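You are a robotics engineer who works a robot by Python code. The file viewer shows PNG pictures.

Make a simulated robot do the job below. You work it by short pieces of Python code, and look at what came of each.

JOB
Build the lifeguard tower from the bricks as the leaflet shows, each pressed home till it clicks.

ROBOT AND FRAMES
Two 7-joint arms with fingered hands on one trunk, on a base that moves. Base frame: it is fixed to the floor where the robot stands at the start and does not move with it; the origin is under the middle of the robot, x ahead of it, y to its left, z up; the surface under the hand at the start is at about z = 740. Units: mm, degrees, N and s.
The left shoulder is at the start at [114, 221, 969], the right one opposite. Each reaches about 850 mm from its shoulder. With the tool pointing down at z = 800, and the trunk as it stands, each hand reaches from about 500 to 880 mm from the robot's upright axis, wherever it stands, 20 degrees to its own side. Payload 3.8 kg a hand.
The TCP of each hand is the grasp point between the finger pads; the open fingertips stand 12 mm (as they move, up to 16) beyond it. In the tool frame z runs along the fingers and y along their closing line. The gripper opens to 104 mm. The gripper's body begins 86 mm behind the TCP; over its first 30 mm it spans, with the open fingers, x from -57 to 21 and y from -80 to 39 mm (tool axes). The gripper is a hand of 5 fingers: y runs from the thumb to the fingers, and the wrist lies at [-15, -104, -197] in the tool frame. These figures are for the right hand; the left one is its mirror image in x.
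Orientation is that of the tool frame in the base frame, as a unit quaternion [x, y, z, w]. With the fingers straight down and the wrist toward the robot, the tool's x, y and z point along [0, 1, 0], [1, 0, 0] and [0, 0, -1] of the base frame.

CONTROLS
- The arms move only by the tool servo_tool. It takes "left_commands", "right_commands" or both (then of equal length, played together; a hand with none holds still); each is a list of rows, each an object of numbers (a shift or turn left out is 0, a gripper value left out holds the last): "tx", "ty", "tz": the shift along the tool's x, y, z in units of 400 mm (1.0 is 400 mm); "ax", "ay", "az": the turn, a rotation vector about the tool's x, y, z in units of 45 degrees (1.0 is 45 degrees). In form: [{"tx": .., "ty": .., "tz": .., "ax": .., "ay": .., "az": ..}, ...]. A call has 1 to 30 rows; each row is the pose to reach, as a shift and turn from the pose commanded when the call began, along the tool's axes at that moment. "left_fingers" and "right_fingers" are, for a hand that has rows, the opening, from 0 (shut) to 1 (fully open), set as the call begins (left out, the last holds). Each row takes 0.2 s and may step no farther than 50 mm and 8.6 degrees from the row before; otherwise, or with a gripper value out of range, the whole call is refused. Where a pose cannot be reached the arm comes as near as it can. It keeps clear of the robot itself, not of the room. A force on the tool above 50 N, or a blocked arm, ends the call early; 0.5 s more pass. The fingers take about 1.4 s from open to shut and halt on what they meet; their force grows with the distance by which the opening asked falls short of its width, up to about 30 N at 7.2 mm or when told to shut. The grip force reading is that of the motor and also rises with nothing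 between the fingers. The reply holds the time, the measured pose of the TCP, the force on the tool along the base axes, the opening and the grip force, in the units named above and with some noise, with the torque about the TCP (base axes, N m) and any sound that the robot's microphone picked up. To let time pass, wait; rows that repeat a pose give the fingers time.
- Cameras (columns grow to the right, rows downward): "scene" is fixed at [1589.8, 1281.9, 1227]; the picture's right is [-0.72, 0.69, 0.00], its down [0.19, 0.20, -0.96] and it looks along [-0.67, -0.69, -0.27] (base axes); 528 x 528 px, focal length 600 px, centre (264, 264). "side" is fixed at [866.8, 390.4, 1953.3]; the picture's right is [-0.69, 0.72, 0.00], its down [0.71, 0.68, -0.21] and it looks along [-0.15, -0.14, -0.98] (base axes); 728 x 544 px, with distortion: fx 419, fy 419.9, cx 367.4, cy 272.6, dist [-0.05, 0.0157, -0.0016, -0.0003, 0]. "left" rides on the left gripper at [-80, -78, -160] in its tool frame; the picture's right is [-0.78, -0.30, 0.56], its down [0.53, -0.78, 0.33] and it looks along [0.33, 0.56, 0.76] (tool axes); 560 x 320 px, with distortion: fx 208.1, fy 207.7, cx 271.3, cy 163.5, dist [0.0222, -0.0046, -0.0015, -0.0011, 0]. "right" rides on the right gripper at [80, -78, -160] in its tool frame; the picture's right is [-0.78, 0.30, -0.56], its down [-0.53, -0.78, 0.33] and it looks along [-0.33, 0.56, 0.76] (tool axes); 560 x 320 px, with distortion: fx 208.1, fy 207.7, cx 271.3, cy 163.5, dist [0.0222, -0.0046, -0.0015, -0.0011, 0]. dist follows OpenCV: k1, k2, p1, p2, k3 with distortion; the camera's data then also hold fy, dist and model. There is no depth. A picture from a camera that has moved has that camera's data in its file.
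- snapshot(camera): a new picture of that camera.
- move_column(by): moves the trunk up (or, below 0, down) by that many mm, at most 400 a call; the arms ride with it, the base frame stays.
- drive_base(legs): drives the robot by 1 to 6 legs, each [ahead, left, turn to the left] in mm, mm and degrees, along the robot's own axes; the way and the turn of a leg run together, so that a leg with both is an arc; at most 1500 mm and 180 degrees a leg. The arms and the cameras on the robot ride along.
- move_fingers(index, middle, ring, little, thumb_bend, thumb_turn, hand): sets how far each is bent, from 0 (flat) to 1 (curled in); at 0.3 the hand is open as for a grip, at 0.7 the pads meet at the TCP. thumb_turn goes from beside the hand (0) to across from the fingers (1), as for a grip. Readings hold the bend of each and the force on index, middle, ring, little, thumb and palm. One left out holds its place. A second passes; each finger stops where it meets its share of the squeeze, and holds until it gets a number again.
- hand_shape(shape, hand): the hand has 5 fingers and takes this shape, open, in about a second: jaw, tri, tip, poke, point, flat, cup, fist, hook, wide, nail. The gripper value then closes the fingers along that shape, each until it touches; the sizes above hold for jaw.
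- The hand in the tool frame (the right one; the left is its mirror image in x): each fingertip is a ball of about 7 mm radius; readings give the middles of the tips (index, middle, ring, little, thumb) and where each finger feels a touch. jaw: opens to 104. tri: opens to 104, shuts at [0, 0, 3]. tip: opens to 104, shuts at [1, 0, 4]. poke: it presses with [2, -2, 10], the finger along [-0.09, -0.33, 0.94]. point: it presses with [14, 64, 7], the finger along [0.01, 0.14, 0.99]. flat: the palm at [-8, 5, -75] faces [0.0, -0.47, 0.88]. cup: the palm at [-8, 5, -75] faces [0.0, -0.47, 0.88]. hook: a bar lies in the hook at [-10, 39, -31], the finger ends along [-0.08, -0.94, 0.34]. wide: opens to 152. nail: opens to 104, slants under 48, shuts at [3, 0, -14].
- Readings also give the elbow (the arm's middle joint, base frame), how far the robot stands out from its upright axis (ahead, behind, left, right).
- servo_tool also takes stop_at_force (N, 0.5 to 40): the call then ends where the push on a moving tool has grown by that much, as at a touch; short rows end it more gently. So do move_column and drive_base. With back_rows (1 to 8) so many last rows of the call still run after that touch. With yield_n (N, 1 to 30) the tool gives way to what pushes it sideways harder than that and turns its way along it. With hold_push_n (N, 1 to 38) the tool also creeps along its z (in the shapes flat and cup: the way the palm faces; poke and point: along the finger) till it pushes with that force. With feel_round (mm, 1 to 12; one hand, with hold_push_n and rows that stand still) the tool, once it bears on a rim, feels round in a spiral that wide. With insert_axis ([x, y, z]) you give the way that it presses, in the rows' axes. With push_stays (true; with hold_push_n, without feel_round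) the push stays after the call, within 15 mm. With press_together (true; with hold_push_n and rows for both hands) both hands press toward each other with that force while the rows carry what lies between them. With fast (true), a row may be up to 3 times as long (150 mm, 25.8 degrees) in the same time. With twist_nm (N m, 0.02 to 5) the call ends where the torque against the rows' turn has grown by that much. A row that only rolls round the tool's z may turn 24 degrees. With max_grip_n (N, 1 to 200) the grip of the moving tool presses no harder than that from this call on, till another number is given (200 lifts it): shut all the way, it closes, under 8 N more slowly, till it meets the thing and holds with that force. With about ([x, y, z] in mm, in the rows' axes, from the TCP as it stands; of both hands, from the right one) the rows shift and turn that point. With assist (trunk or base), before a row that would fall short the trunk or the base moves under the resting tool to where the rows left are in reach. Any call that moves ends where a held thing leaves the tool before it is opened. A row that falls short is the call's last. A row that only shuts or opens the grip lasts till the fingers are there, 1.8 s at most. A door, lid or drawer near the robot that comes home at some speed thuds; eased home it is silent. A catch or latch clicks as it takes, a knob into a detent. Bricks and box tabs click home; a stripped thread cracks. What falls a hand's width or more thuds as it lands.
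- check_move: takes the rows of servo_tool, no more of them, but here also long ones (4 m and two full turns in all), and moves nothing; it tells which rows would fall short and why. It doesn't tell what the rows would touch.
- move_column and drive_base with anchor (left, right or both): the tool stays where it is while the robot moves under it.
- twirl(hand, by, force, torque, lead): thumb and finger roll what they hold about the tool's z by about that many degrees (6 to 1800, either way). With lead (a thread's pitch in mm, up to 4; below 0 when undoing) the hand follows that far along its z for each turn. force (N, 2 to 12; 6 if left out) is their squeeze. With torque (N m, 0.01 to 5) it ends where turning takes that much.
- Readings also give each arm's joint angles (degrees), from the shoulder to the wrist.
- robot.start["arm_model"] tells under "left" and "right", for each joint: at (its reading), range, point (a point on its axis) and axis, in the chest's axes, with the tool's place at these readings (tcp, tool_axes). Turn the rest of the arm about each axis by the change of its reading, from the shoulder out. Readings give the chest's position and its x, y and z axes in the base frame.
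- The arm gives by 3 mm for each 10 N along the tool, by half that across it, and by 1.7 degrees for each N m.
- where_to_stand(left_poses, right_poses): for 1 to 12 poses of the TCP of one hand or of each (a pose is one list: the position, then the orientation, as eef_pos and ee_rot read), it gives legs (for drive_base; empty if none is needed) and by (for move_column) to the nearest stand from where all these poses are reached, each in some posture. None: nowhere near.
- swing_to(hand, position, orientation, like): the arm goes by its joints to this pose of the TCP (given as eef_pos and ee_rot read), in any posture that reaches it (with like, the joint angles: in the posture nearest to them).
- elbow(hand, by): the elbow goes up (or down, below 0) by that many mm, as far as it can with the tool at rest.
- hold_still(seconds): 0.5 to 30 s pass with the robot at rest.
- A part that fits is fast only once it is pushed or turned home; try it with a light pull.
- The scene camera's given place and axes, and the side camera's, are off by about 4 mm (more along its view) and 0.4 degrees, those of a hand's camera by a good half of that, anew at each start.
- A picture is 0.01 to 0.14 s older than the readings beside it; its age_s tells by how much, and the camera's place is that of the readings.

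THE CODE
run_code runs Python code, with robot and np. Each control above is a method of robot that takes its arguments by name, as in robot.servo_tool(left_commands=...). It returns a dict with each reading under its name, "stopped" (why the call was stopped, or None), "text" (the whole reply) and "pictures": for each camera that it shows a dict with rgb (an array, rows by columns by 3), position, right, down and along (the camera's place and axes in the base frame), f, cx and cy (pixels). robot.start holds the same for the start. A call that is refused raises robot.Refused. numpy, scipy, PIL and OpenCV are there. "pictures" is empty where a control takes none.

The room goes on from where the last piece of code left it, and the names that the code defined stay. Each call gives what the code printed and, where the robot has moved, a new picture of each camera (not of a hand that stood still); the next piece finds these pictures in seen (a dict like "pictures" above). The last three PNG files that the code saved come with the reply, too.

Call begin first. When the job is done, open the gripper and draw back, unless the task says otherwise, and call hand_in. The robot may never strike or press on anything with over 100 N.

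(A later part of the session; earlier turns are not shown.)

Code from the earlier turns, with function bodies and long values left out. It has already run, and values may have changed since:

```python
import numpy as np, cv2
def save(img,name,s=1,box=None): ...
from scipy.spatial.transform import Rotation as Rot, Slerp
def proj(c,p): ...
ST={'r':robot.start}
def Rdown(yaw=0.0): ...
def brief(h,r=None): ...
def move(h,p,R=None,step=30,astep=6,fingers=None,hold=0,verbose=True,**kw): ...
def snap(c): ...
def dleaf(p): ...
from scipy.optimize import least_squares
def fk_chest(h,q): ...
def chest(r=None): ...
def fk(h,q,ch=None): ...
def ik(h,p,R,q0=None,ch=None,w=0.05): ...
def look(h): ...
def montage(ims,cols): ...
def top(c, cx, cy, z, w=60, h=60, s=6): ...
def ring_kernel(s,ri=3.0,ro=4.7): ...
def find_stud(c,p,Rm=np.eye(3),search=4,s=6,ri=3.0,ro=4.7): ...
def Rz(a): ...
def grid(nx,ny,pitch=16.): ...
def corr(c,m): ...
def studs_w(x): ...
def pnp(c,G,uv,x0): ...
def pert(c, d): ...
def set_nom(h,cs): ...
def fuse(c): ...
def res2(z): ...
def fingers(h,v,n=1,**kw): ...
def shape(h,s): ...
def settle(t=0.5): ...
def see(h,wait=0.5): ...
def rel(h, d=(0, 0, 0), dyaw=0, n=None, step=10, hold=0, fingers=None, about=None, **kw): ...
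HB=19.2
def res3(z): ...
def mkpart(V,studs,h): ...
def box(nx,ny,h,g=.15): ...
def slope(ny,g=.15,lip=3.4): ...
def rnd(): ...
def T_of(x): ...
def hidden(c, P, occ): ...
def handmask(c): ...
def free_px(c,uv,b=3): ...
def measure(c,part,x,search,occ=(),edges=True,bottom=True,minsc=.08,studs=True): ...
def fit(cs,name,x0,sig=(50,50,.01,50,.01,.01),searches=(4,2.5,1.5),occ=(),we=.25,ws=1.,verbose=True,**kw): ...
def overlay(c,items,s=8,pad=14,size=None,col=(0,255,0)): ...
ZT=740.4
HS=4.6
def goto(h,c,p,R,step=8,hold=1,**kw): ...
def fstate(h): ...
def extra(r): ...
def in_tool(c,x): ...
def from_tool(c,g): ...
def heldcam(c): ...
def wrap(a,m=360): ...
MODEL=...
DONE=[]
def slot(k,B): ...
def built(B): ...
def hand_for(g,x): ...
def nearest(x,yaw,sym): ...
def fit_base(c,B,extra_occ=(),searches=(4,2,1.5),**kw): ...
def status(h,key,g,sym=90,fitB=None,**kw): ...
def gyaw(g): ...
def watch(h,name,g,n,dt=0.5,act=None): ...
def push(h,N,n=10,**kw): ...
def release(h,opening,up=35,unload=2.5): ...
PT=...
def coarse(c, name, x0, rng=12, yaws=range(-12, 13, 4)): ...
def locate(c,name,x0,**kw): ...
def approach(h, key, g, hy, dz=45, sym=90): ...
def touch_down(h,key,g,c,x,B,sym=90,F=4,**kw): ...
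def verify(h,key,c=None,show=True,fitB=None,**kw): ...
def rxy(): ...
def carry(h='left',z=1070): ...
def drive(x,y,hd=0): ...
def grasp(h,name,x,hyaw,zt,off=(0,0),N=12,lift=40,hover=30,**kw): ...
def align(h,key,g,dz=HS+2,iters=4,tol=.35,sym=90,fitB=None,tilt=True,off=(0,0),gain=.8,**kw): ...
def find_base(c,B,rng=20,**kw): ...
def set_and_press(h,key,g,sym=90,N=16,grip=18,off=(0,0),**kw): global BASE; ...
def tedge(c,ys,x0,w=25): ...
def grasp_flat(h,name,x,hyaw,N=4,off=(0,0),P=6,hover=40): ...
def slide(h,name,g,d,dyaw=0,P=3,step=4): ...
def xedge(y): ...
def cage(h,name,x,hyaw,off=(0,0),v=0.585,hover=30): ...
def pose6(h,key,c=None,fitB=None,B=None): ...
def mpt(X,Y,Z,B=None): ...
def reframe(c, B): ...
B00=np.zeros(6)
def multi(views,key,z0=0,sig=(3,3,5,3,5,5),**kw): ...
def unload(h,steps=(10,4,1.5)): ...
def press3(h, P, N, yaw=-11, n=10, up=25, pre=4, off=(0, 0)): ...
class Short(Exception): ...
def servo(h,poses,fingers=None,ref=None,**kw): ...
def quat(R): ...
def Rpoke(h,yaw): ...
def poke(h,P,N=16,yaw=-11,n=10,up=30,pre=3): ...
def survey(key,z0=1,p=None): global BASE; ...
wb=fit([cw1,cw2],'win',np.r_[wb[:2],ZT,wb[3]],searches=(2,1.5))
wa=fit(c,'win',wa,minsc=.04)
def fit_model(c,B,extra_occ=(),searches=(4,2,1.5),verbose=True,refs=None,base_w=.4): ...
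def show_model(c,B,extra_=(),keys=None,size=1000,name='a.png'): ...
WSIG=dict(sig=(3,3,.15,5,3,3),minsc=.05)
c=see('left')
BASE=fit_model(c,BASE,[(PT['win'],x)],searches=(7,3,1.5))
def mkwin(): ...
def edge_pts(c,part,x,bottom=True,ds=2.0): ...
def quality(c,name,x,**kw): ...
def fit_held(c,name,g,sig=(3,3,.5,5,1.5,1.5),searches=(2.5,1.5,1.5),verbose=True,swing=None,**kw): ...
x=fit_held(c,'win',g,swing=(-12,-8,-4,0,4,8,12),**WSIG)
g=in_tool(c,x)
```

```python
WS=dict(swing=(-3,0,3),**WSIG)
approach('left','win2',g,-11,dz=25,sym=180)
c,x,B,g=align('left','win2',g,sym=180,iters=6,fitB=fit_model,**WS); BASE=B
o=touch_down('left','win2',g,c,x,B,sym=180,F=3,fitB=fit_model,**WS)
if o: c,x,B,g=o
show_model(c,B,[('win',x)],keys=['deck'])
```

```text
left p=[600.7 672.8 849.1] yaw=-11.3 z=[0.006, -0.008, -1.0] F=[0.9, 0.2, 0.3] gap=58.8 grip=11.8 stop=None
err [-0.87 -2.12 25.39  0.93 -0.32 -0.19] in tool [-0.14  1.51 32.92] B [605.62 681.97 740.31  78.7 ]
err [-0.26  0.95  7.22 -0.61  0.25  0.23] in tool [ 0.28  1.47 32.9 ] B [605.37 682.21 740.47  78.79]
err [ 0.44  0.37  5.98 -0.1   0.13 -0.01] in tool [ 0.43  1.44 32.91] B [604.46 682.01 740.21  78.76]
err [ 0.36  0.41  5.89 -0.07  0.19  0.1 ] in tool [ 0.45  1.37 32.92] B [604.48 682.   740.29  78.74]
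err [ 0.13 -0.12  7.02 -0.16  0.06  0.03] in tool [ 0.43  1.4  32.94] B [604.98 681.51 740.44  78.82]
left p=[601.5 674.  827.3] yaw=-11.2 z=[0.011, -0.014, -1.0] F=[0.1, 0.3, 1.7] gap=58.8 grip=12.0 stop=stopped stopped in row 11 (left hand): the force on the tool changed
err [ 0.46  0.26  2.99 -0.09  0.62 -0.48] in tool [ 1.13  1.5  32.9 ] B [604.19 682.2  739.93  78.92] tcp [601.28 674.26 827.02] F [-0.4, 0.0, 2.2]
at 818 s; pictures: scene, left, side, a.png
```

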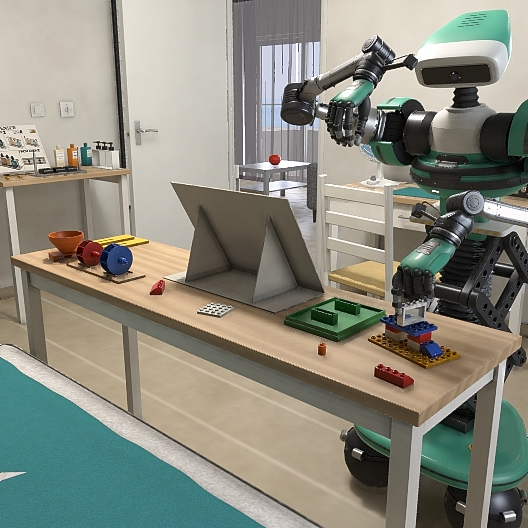

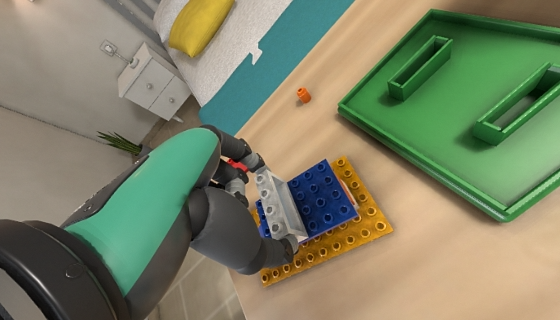

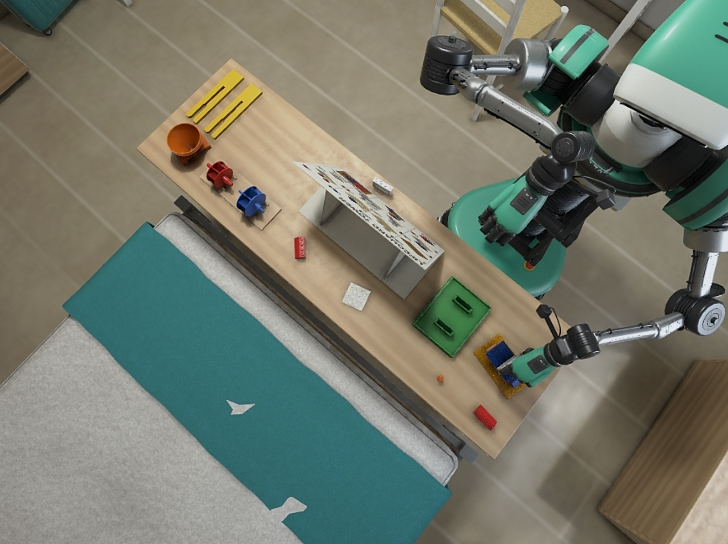

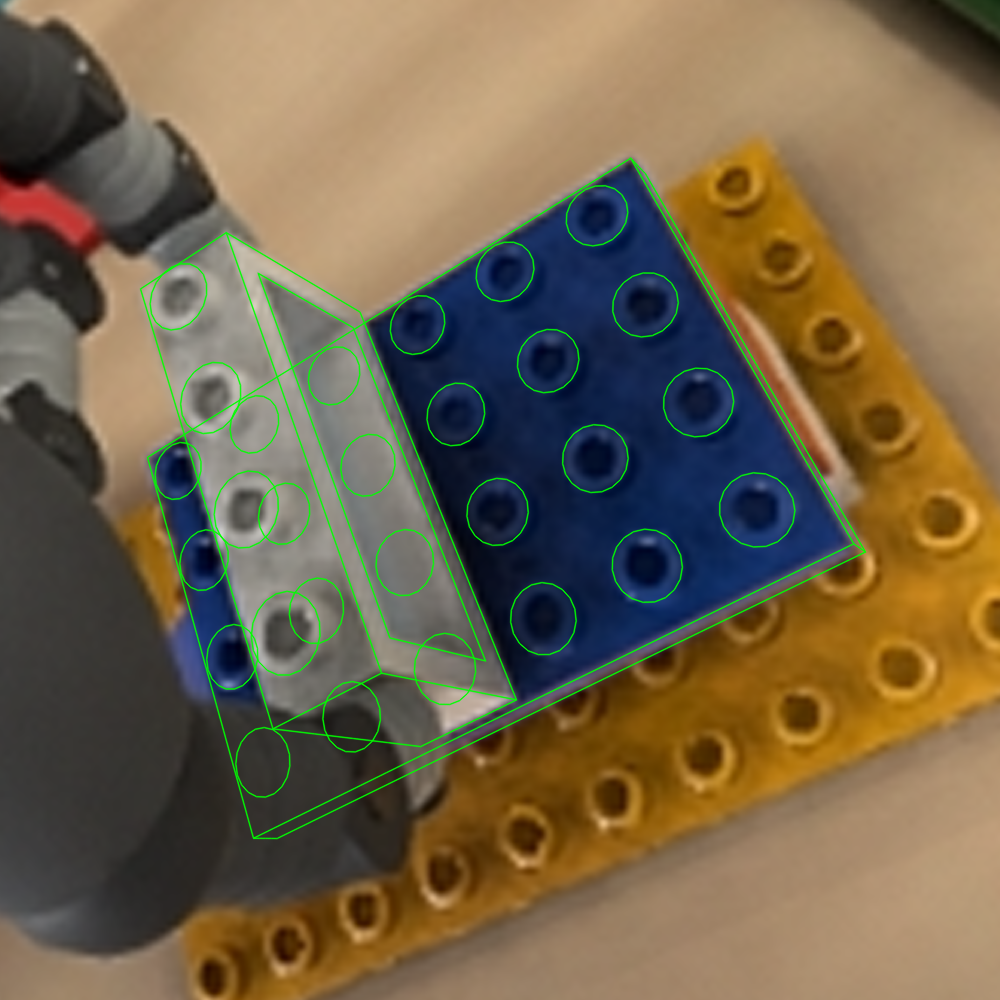

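```python
def press_held(h,key,g,Ns=(6,16),grip=19,sym=180,**kw):
    global BASE
    txt=''
    for i,f in enumerate(Ns):
        r=push(h,f,5 if i==0 else 10,**({} if i==0 else dict(max_grip_n=grip))); txt+=r['text']
        if 'click' in txt: break
    print(fstate(h))
    c,x,B,g=status(h,key,g,sym=sym,fitB=fit_model,**kw); BASE=B
    show_model(c,B,[(MODEL[key][0],slot(key,B))],keys=['deck']); return 'click' in txt,g
ok,g=press_held('left','win2',g,sig=(3,3,2,5,3,3),minsc=.05,swing=(-3,0,3))
```

```text
push 6 left p=[601.5 673.4 826.2] yaw=-11.2 z=[0.014, -0.014, -1.0] F=[-1.2, 1.3, 5.9] gap=58.4 grip=12.1 stop=None | 
push 16 left p=[602.7 673.8 822.2] yaw=-11.3 z=[0.009, -0.014, -1.0] F=[0.5, -0.7, 15.3] gap=56.1 grip=19.1 stop=None | heard: click
gap 56.1 grip 19.1 ff [18.6, 0.1, 0.0, 0.0, 19.3, 0.0] tips [[0.9, 36.8, 3.7], [8.8, -3.0, -59.4], [24.5, -3.6, -64.6], [36.9, -4.4, -70.2], [-0.2, -35.2, 2.8]] touch [[0.1, 32.8, 4.1], None, None, None, [-0.2, -29.9, 2.9]] F [0.5, -0.7, 15.3] M [0.03, 0.16, -0.07]
err [ 0.49  0.46 -0.66  0.05  0.26  0.07] in tool [ 1.3   1.43 31.72] B [605.01 682.22 740.23  78.83] tcp [602.23 674.25 822.48] F [-0.3, 0.5, 14.9]
at 822 s; pictures: scene, left, side, a.png
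```

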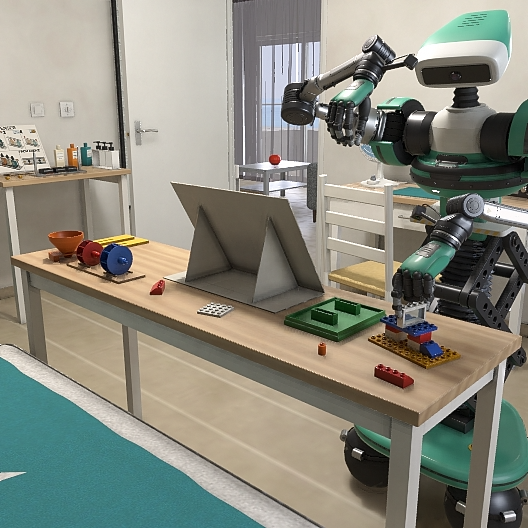

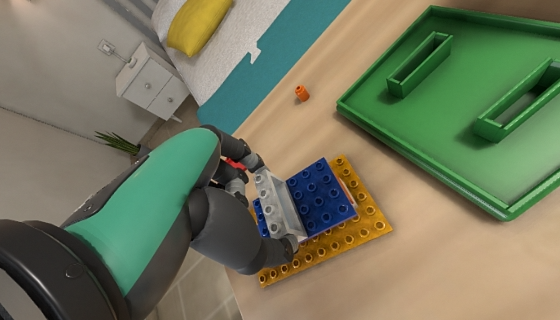

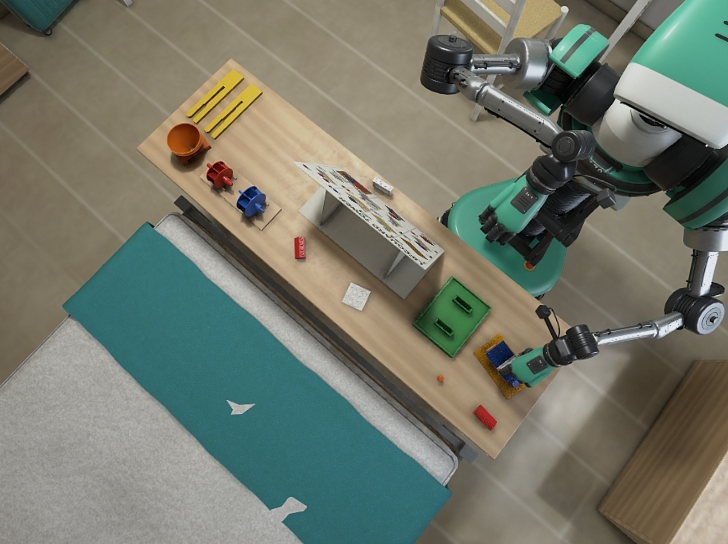

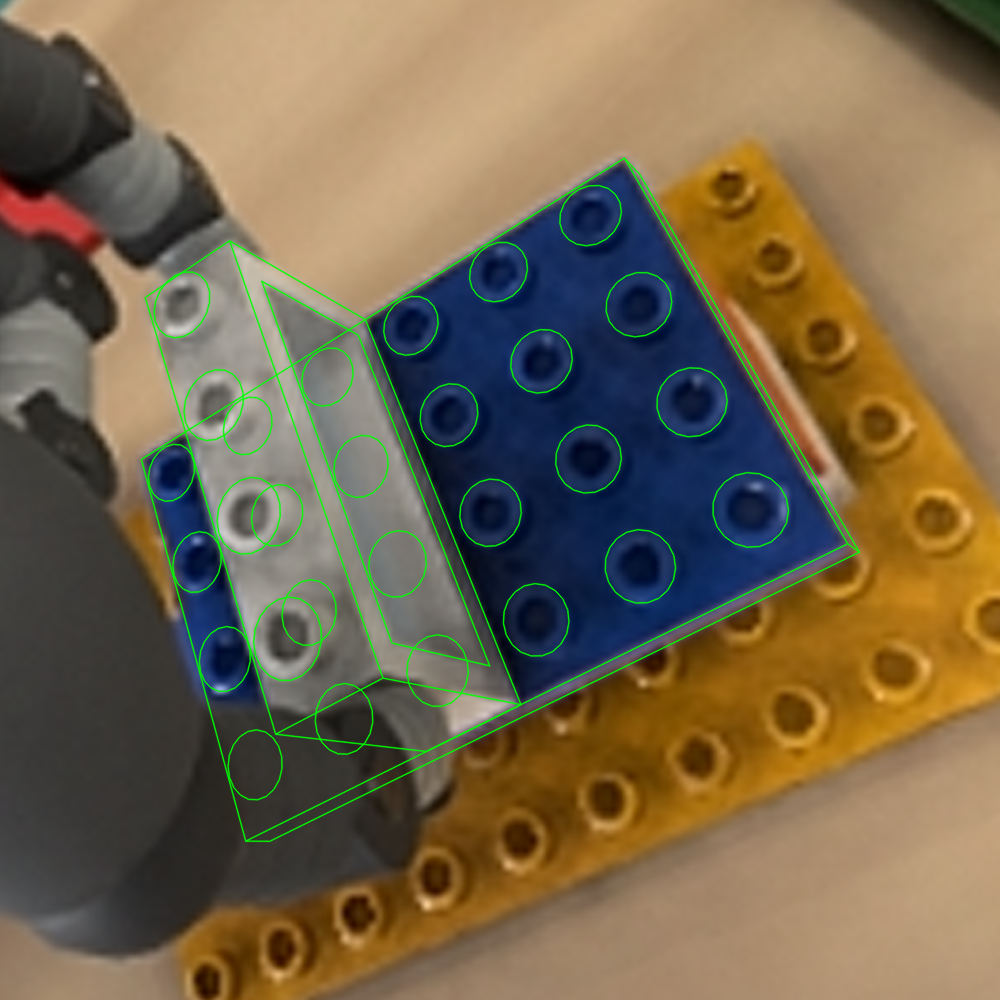

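```python
def let_go(h,opening,up=45):
    unload(h,(8,3)); r=fingers(h,opening,4); print('open',ST['r'][h+'_finger_gap'],ST['r'][h+'_contact_force'],extra(r))
    r=rel(h,(0,0,up),step=6,stop_at_force=4); print(brief(h)[:100],extra(r))
def check_part(key,h='left',z0=0,refs=None,**kw):
    global BASE
    c=see(h); BASE=fit_model(c,BASE,refs=refs or [k for k in DONE if k in('deck','win1','win2','ceil') and k!=key],searches=(6,2.5,1.5)); cs,x=multi([(c,BASE)],key,z0,sig=(.3,.3,5,2,5,5),minsc=.05,**kw)
    save(overlay(cs[0],[(MODEL[key][0],slot(key,B00))],pad=30,size=900),'b.png'); return c,x
let_go('left',0.76); DONE.append('win2'); c,x=check_part('win2')
rel('left',(0,0,30)); carry()
drive(5,-120)
move('left',[420,100,950],Rdown(-50))
move('left',np.r_[wb[:2]-[15,0],860],Rdown(wb[3]-90),hold=1); print(ST['r']['left_joint angles'])
c=see('left'); wb=fit(c,'win',wb,minsc=.04)
g=grasp('left','win',wb,-90,32.5,N=12,lift=30,hover=28,minsc=.05)
```

```text
open 79.7 [0.2, 0.0, 0.2] 
left p=[601.9 675.  865.6] yaw=-11.3 z=[0.007, -0.015, -1.0] F=[-0.9, 0.2, 0.5] gap=79.7 grip=0.0 st 
model [605.1  682.81 739.75  79.03   0.04   0.13] [17, 15] [0, 91] mad 0.27
win2 model frame (X,Y,Z,yaw,tiltX,tiltY) [-0.04 -0.17  0.08  0.22  0.15  0.17]
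left p=[ 444.6  768.2 1068.6] yaw=0.3 z=[-0.004, -0.001, -1.0] F=[-0.4, 0.4, 0.5] gap=79.7 grip=0.0 stop=None
at [   4.2 -128.    -0.2] None 
left p=[419.3  99.8 951.2] yaw=-50.0 z=[-0.002, -0.001, -1.0] F=[1.1, 0.2, 0.0] gap=79.7 grip=0.1 stop=None
left p=[438.3  64.2 860.2] yaw=-78.9 z=[-0.002, 0.002, -1.0] F=[1.0, 0.1, 0.2] gap=79.7 grip=0.0 stop=None
[30.3, 51.5, -19.1, 114.7, 84.9, -82.8, -42.9]
win [453.78  64.83 740.4   10.88   0.    -0.  ] studs [4] edges [213] mad 0.32
win [453.29  64.6  740.4   11.22   0.    -0.  ] studs [4] edges [182] mad 0.21
 off [-0.19  0.   -0.04]
gap 58.7 grip 12.0 ff [11.7, 0.1, 0.0, 0.0, 11.7, 0.1] tips [[0.3, 36.1, 3.6], [8.8, -2.3, -59.0], [25.5, -4.1, -65.6], [37.3, -4.9, -70.7], [0.2, -36.1, 2.1]] touch [[-0.4, 32.9, 3.9], None, None, None, [0.3, -31.1, 3.2]] F [0.5, 0.2, -0.5] M [0.05, 0.02, 0.01] 
win [455.16  63.95 740.37  11.28   0.47  -1.74] studs [4] edges [173] mad 0.38
gripped [ 0.97  0.69 32.61]

win [453.83  64.61 769.89  11.21   0.37  -0.52] studs [4] edges [170] mad 0.18
lifted [ 0.1   0.53 32.62] gap 58.7 grip 12.0 ff [11.7, 0.0, 0.0, 0.0, 11.8, 0.1] tips [[0.3, 36.1, 3.6], [8.8, -2.3, -59.0], [25.5, -4.1, -65.6], [37.3, -4.9, -70.7], [0.2, -36.1, 2.1]] touch [[-0.5, 32.1, 4.2], None, None, None, [0.1, -31.1, 3.5]] F [0.1, 0.3, -1.1] M [-0.03, 0.01, 0.02]
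at 854 s; pictures: scene, right, left, side, b.png, a.png
```

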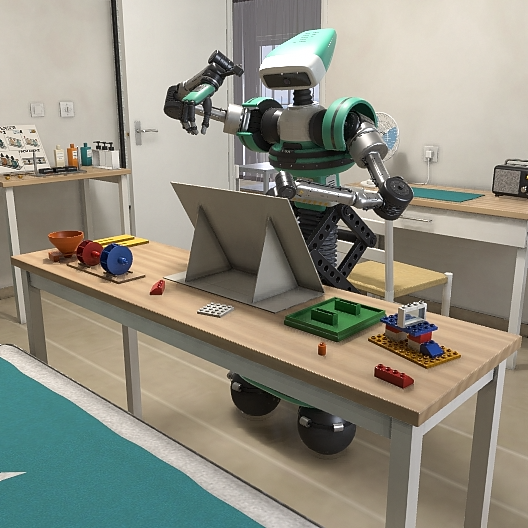

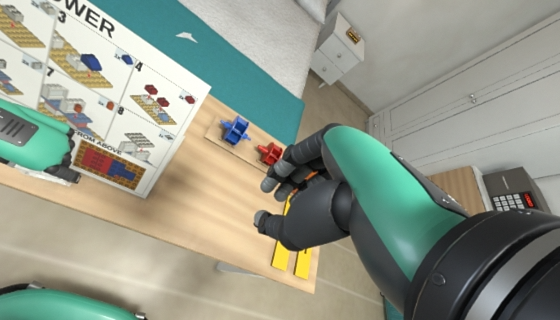

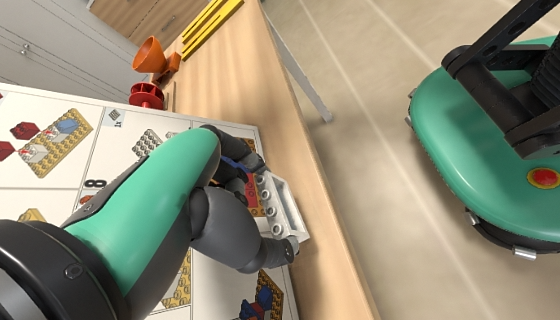

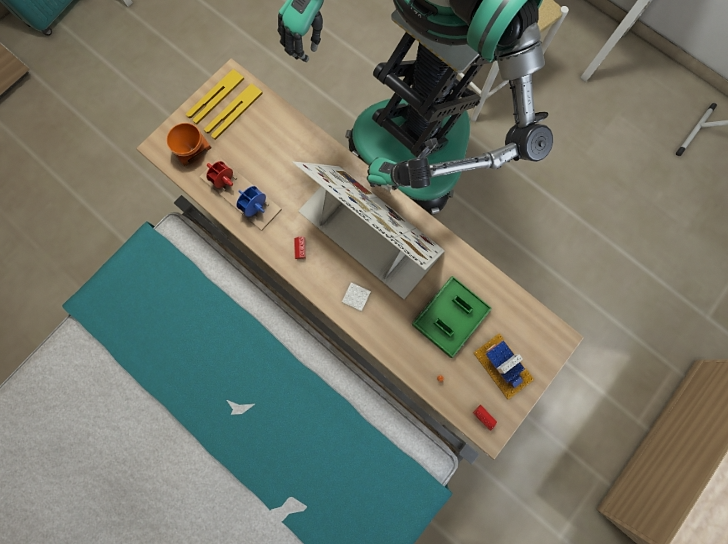

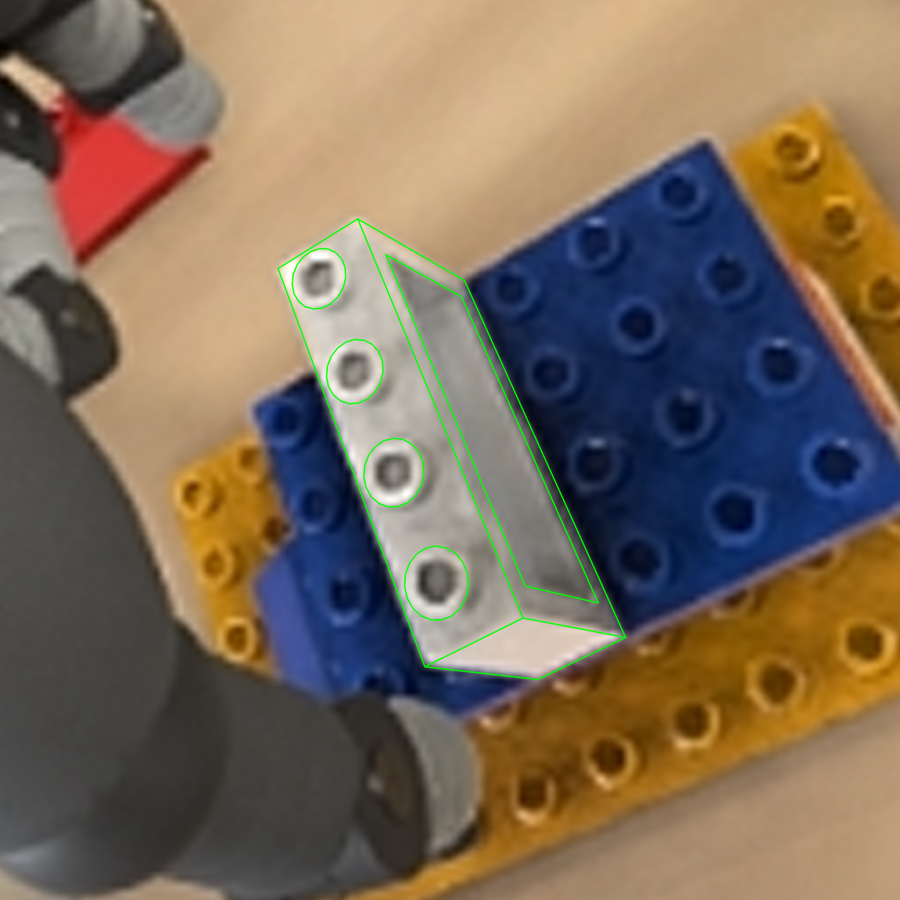

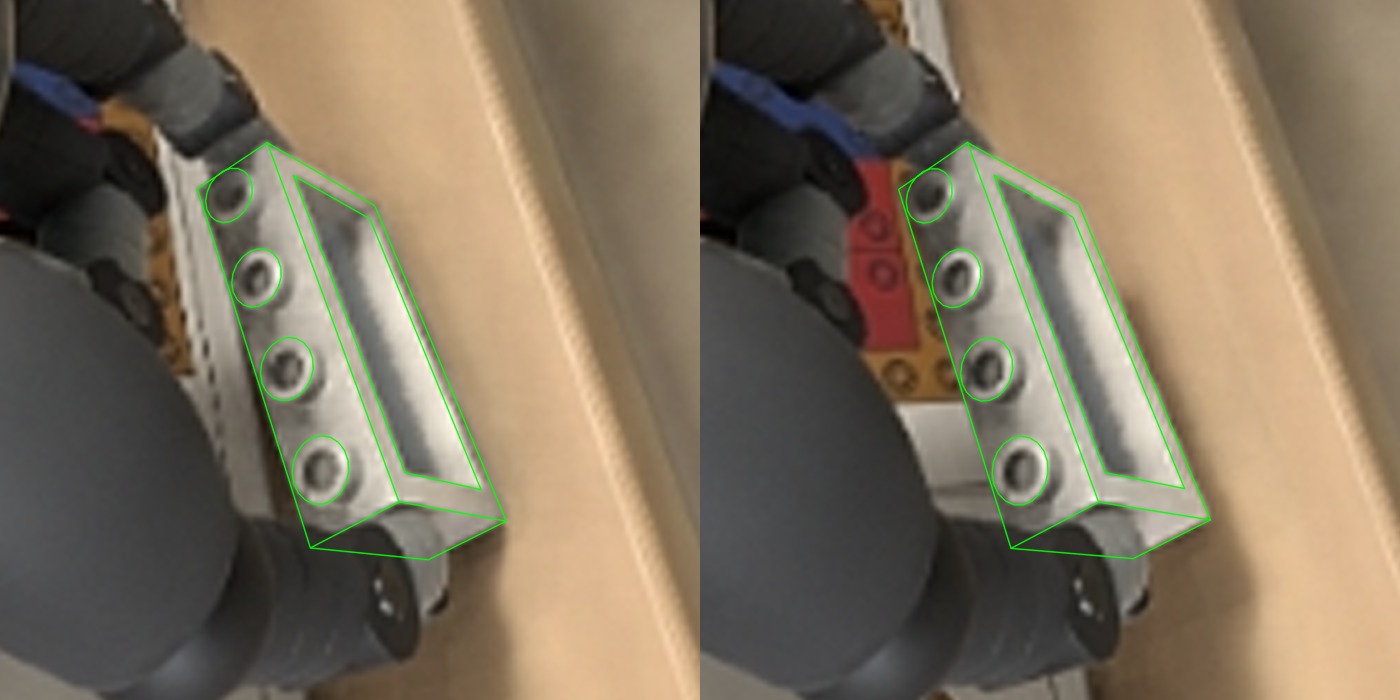

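```python
move('left',[435,80,900],Rdown(-60),step=20,astep=4); carry()
drive(30,460)
move('left',[595,700,930],Rdown(-11),step=20,hold=1)
c=see('left'); x=fit_held(c,'win',g,swing=(-8,-4,0,4,8),**WSIG); g=in_tool(c,x); print(g[0])
BASE=fit_model(c,BASE,[(PT['win'],x)],searches=(7,3,1.5))
approach('left','win1',g,-11,dz=65,sym=180); approach('left','win1',g,-11,dz=25,sym=180)
c,x,B,g=align('left','win1',g,sym=180,iters=6,fitB=fit_model,**WS); BASE=B
o=touch_down('left','win1',g,c,x,B,sym=180,F=3,fitB=fit_model,**WS)
if o: c,x,B,g=o
show_model(c,B,[('win',x)],keys=['deck','win2'])
```

```text
left p=[435.1  77.8 901.3] yaw=-59.9 z=[-0.001, -0.004, -1.0] F=[-0.3, -0.1, 0.7] gap=58.7 grip=12.3 stop=None
left p=[ 425.6  162.9 1070.2] yaw=-0.2 z=[-0.004, 0.001, -1.0] F=[-0.2, 0.4, 0.3] gap=58.6 grip=11.6 stop=None
at [ 29.4 458.7   0.1] None 
left p=[595.1 700.4 930.3] yaw=-10.6 z=[0.0, 0.0, -1.0] F=[-0.4, 0.1, -0.7] gap=58.7 grip=11.7 stop=None
win [596.46 700.93 898.08  79.06   0.47  -0.25] quality 155.7
[ 0.6   0.78 32.58]
model [604.18 682.11 740.6   79.18   0.07   0.32] [19, 16, 4] [0, 128, 117] mad 0.26
left p=[592.8 626.5 888. ] yaw=-10.6 z=[-0.005, -0.007, -1.0] F=[0.5, 0.6, 0.2] gap=58.7 grip=12.0 stop=None
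left p=[593.9 627.3 849.3] yaw=-10.6 z=[-0.005, -0.007, -1.0] F=[0.6, -0.1, 0.2] gap=58.7 grip=12.0 stop=None
err [ 0.67 -0.64 25.91  0.58 -0.27  0.05] in tool [ 0.06  0.53 32.55] B [603.91 682.29 740.42  79.15]
err [-0.25 -0.07  6.32  0.1  -0.21  0.34] in tool [-0.01  0.51 32.59] B [604.22 682.85 740.7   79.08]
left p=[593.4 627.7 826.7] yaw=-11.1 z=[-0.005, -0.007, -1.0] F=[-0.5, 1.5, 2.8] gap=58.1 grip=12.1 stop=stopp stopped in row 12 (left hand): the force on the tool changed
err [ 0.14 -0.38  2.82 -0.02  0.48 -0.16] in tool [ 0.4   0.82 32.61] B [604.5  683.11 740.52  78.97] tcp [593.27 627.96 827.46] F [0.2, 0.4, 1.2]
at 877 s; pictures: scene, right, left, side, a.png
```

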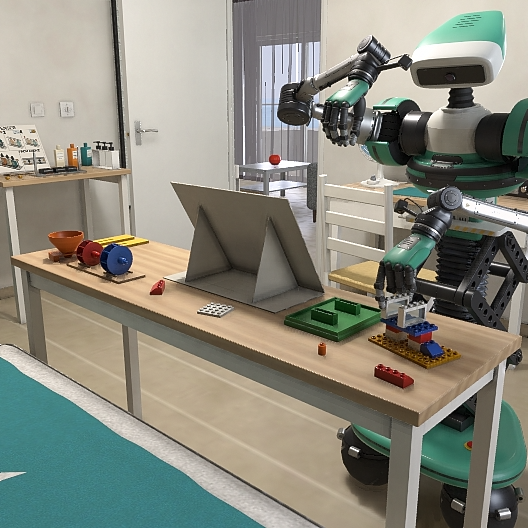

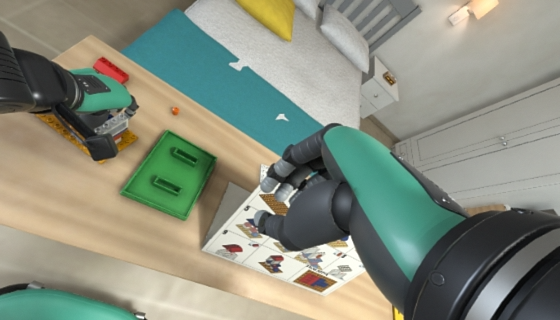

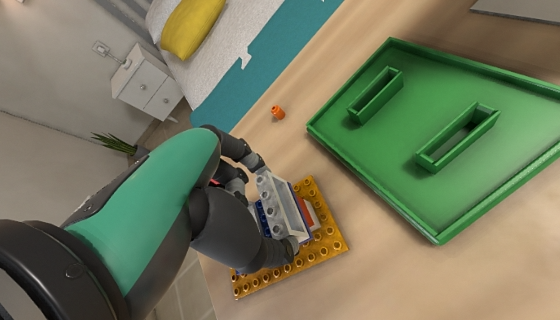

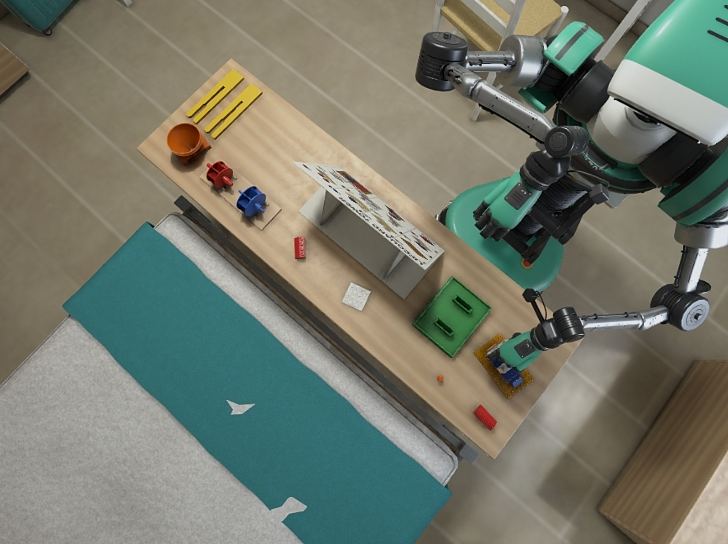

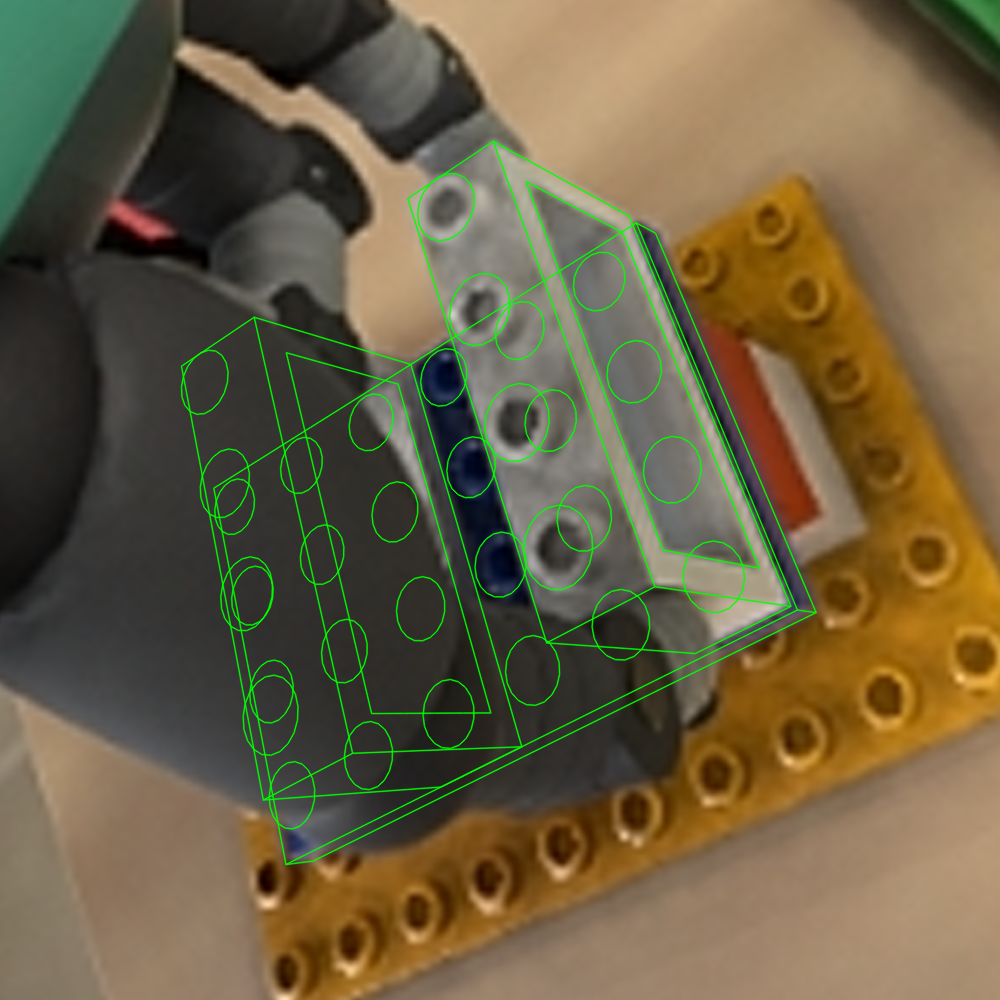

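```python
ok,g=press_held('left','win1',g,sig=(3,3,2,5,3,3),minsc=.05,swing=(-3,0,3))
if ok:
    let_go('left',0.76); DONE.append('win1')
    move('left',[605,720,890],Rdown(-11),hold=1)
    c,x=check_part('win1'); multi([(c,BASE)],'win2',0,sig=(.3,.3,5,2,5,5),minsc=.05)
    orange=locate(c,'rnd',[755,572,ZT,0],rng=12,yaws=[0]); 
    save(overlay(c,[('rnd',orange)],pad=10,size=600),'a.png')
```

```text
push 6 left p=[593.2 626.7 827.1] yaw=-11.1 z=[-0.004, -0.008, -1.0] F=[-0.2, 0.1, 5.9] gap=57.5 grip=12.2 stop=None | 
push 16 left p=[593.3 626.9 822.4] yaw=-11.0 z=[0.002, -0.009, -1.0] F=[-2.1, 0.6, 16.1] gap=55.6 grip=18.5 stop=None | heard: click
gap 55.6 grip 18.5 ff [17.4, 0.0, 0.0, 0.0, 19.3, 0.0] tips [[0.3, 36.1, 3.6], [8.8, -2.3, -59.0], [25.5, -4.1, -65.6], [37.3, -4.9, -70.7], [1.0, -35.8, 2.5]] touch [[0.2, 32.1, 4.1], None, None, None, [0.9, -31.7, 2.7]] F [-2.1, 0.6, 16.1] M [0.02, 0.08, -0.01]
err [ 0.66  0.27 -0.58 -0.34  0.41  0.21] in tool [ 1.38  0.53 31.23] B [604.02 682.37 741.    79.05] tcp [593.26 626.72 822.95] F [-1.7, 1.7, 15.9]
open 80.7 [0.2, -0.1, 1.1] 
left p=[592.7 627.9 866. ] yaw=-11.0 z=[-0.004, -0.008, -1.0] F=[-0.1, -0.3, -0.1] gap=80.7 grip=0.0 
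left p=[604.8 718.5 893.1] yaw=-11.1 z=[0.006, -0.001, -1.0] F=[0.4, 0.2, -0.1] gap=80.7 grip=0.0 stop=None
model [604.01 682.01 741.1   79.05   0.13   0.26] [19, 16, 4] [0, 81, 118] mad 0.29
win1 model frame (X,Y,Z,yaw,tiltX,tiltY) [-0.    0.04  0.53 -0.29 -0.01  0.52]
win2 model frame (X,Y,Z,yaw,tiltX,tiltY) [ 0.03 -0.    0.58  0.18 -0.03 -0.18]
rnd [755.49 572.26 740.4  -14.1    0.    -0.  ] studs [1] edges [36] mad 0.17
at 889 s; pictures: scene, left, side, b.png, a.png
```

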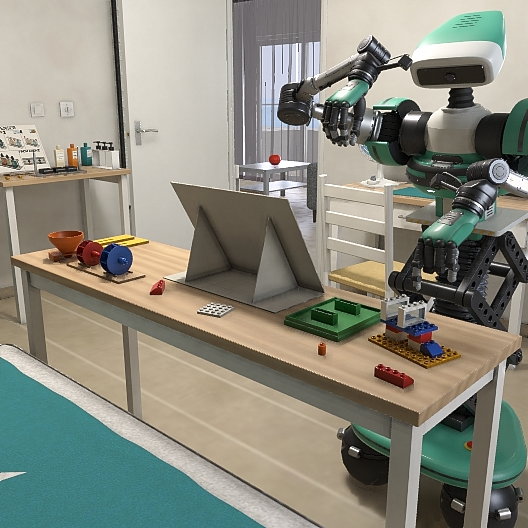

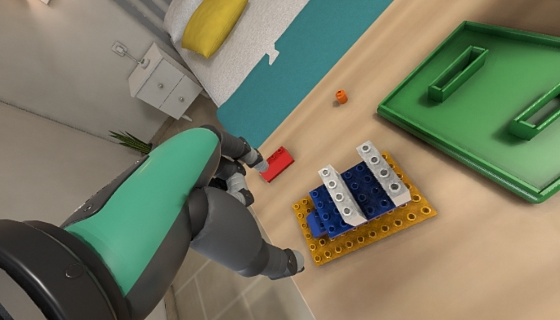

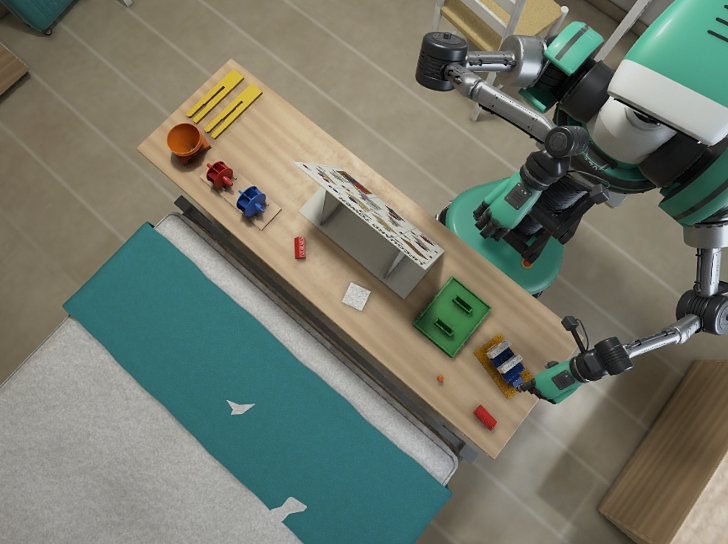

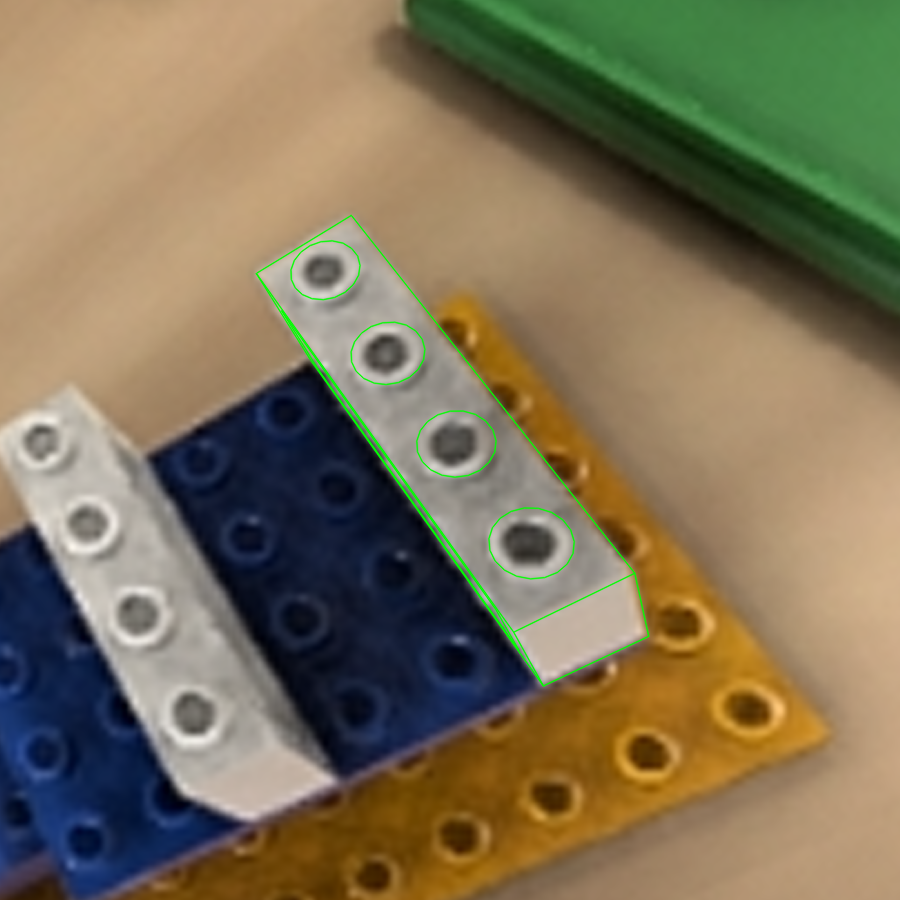

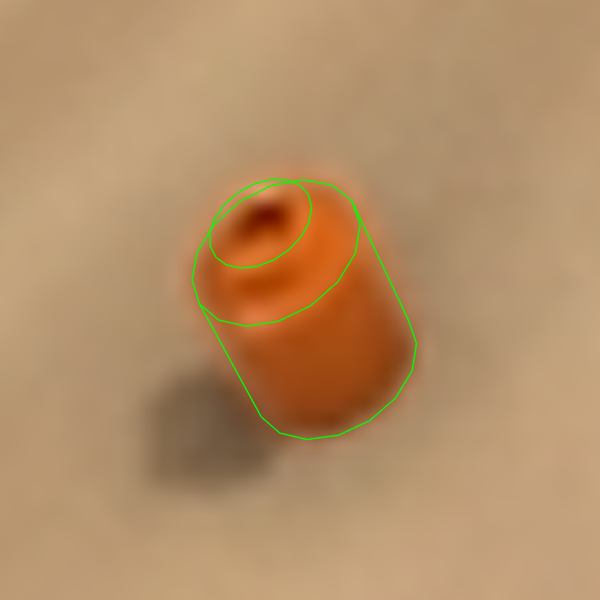

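```python
sc=snap('scene'); sd=snap('side'); save(sc['rgb'],'a.png',2); save(sd['rgb'],'b.png',1.6)
c=see('left'); save(c['rgb'],'c.png',2)
print(rxy(),brief('left'),BASE,orange)
```

```text
[ 29.4 458.5   0.1] left p=[604.7 718.6 892.9] yaw=-11.1 z=[0.006, -0.001, -1.0] F=[-0.4, -0.6, -0.6] gap=80.7 grip=0.0 stop=None [604.01 682.01 741.1   79.05   0.13   0.26] [755.49 572.26 740.4  -14.1    0.    -0.  ]
at 890 s; pictures: scene, side, a.png, b.png, c.png
```

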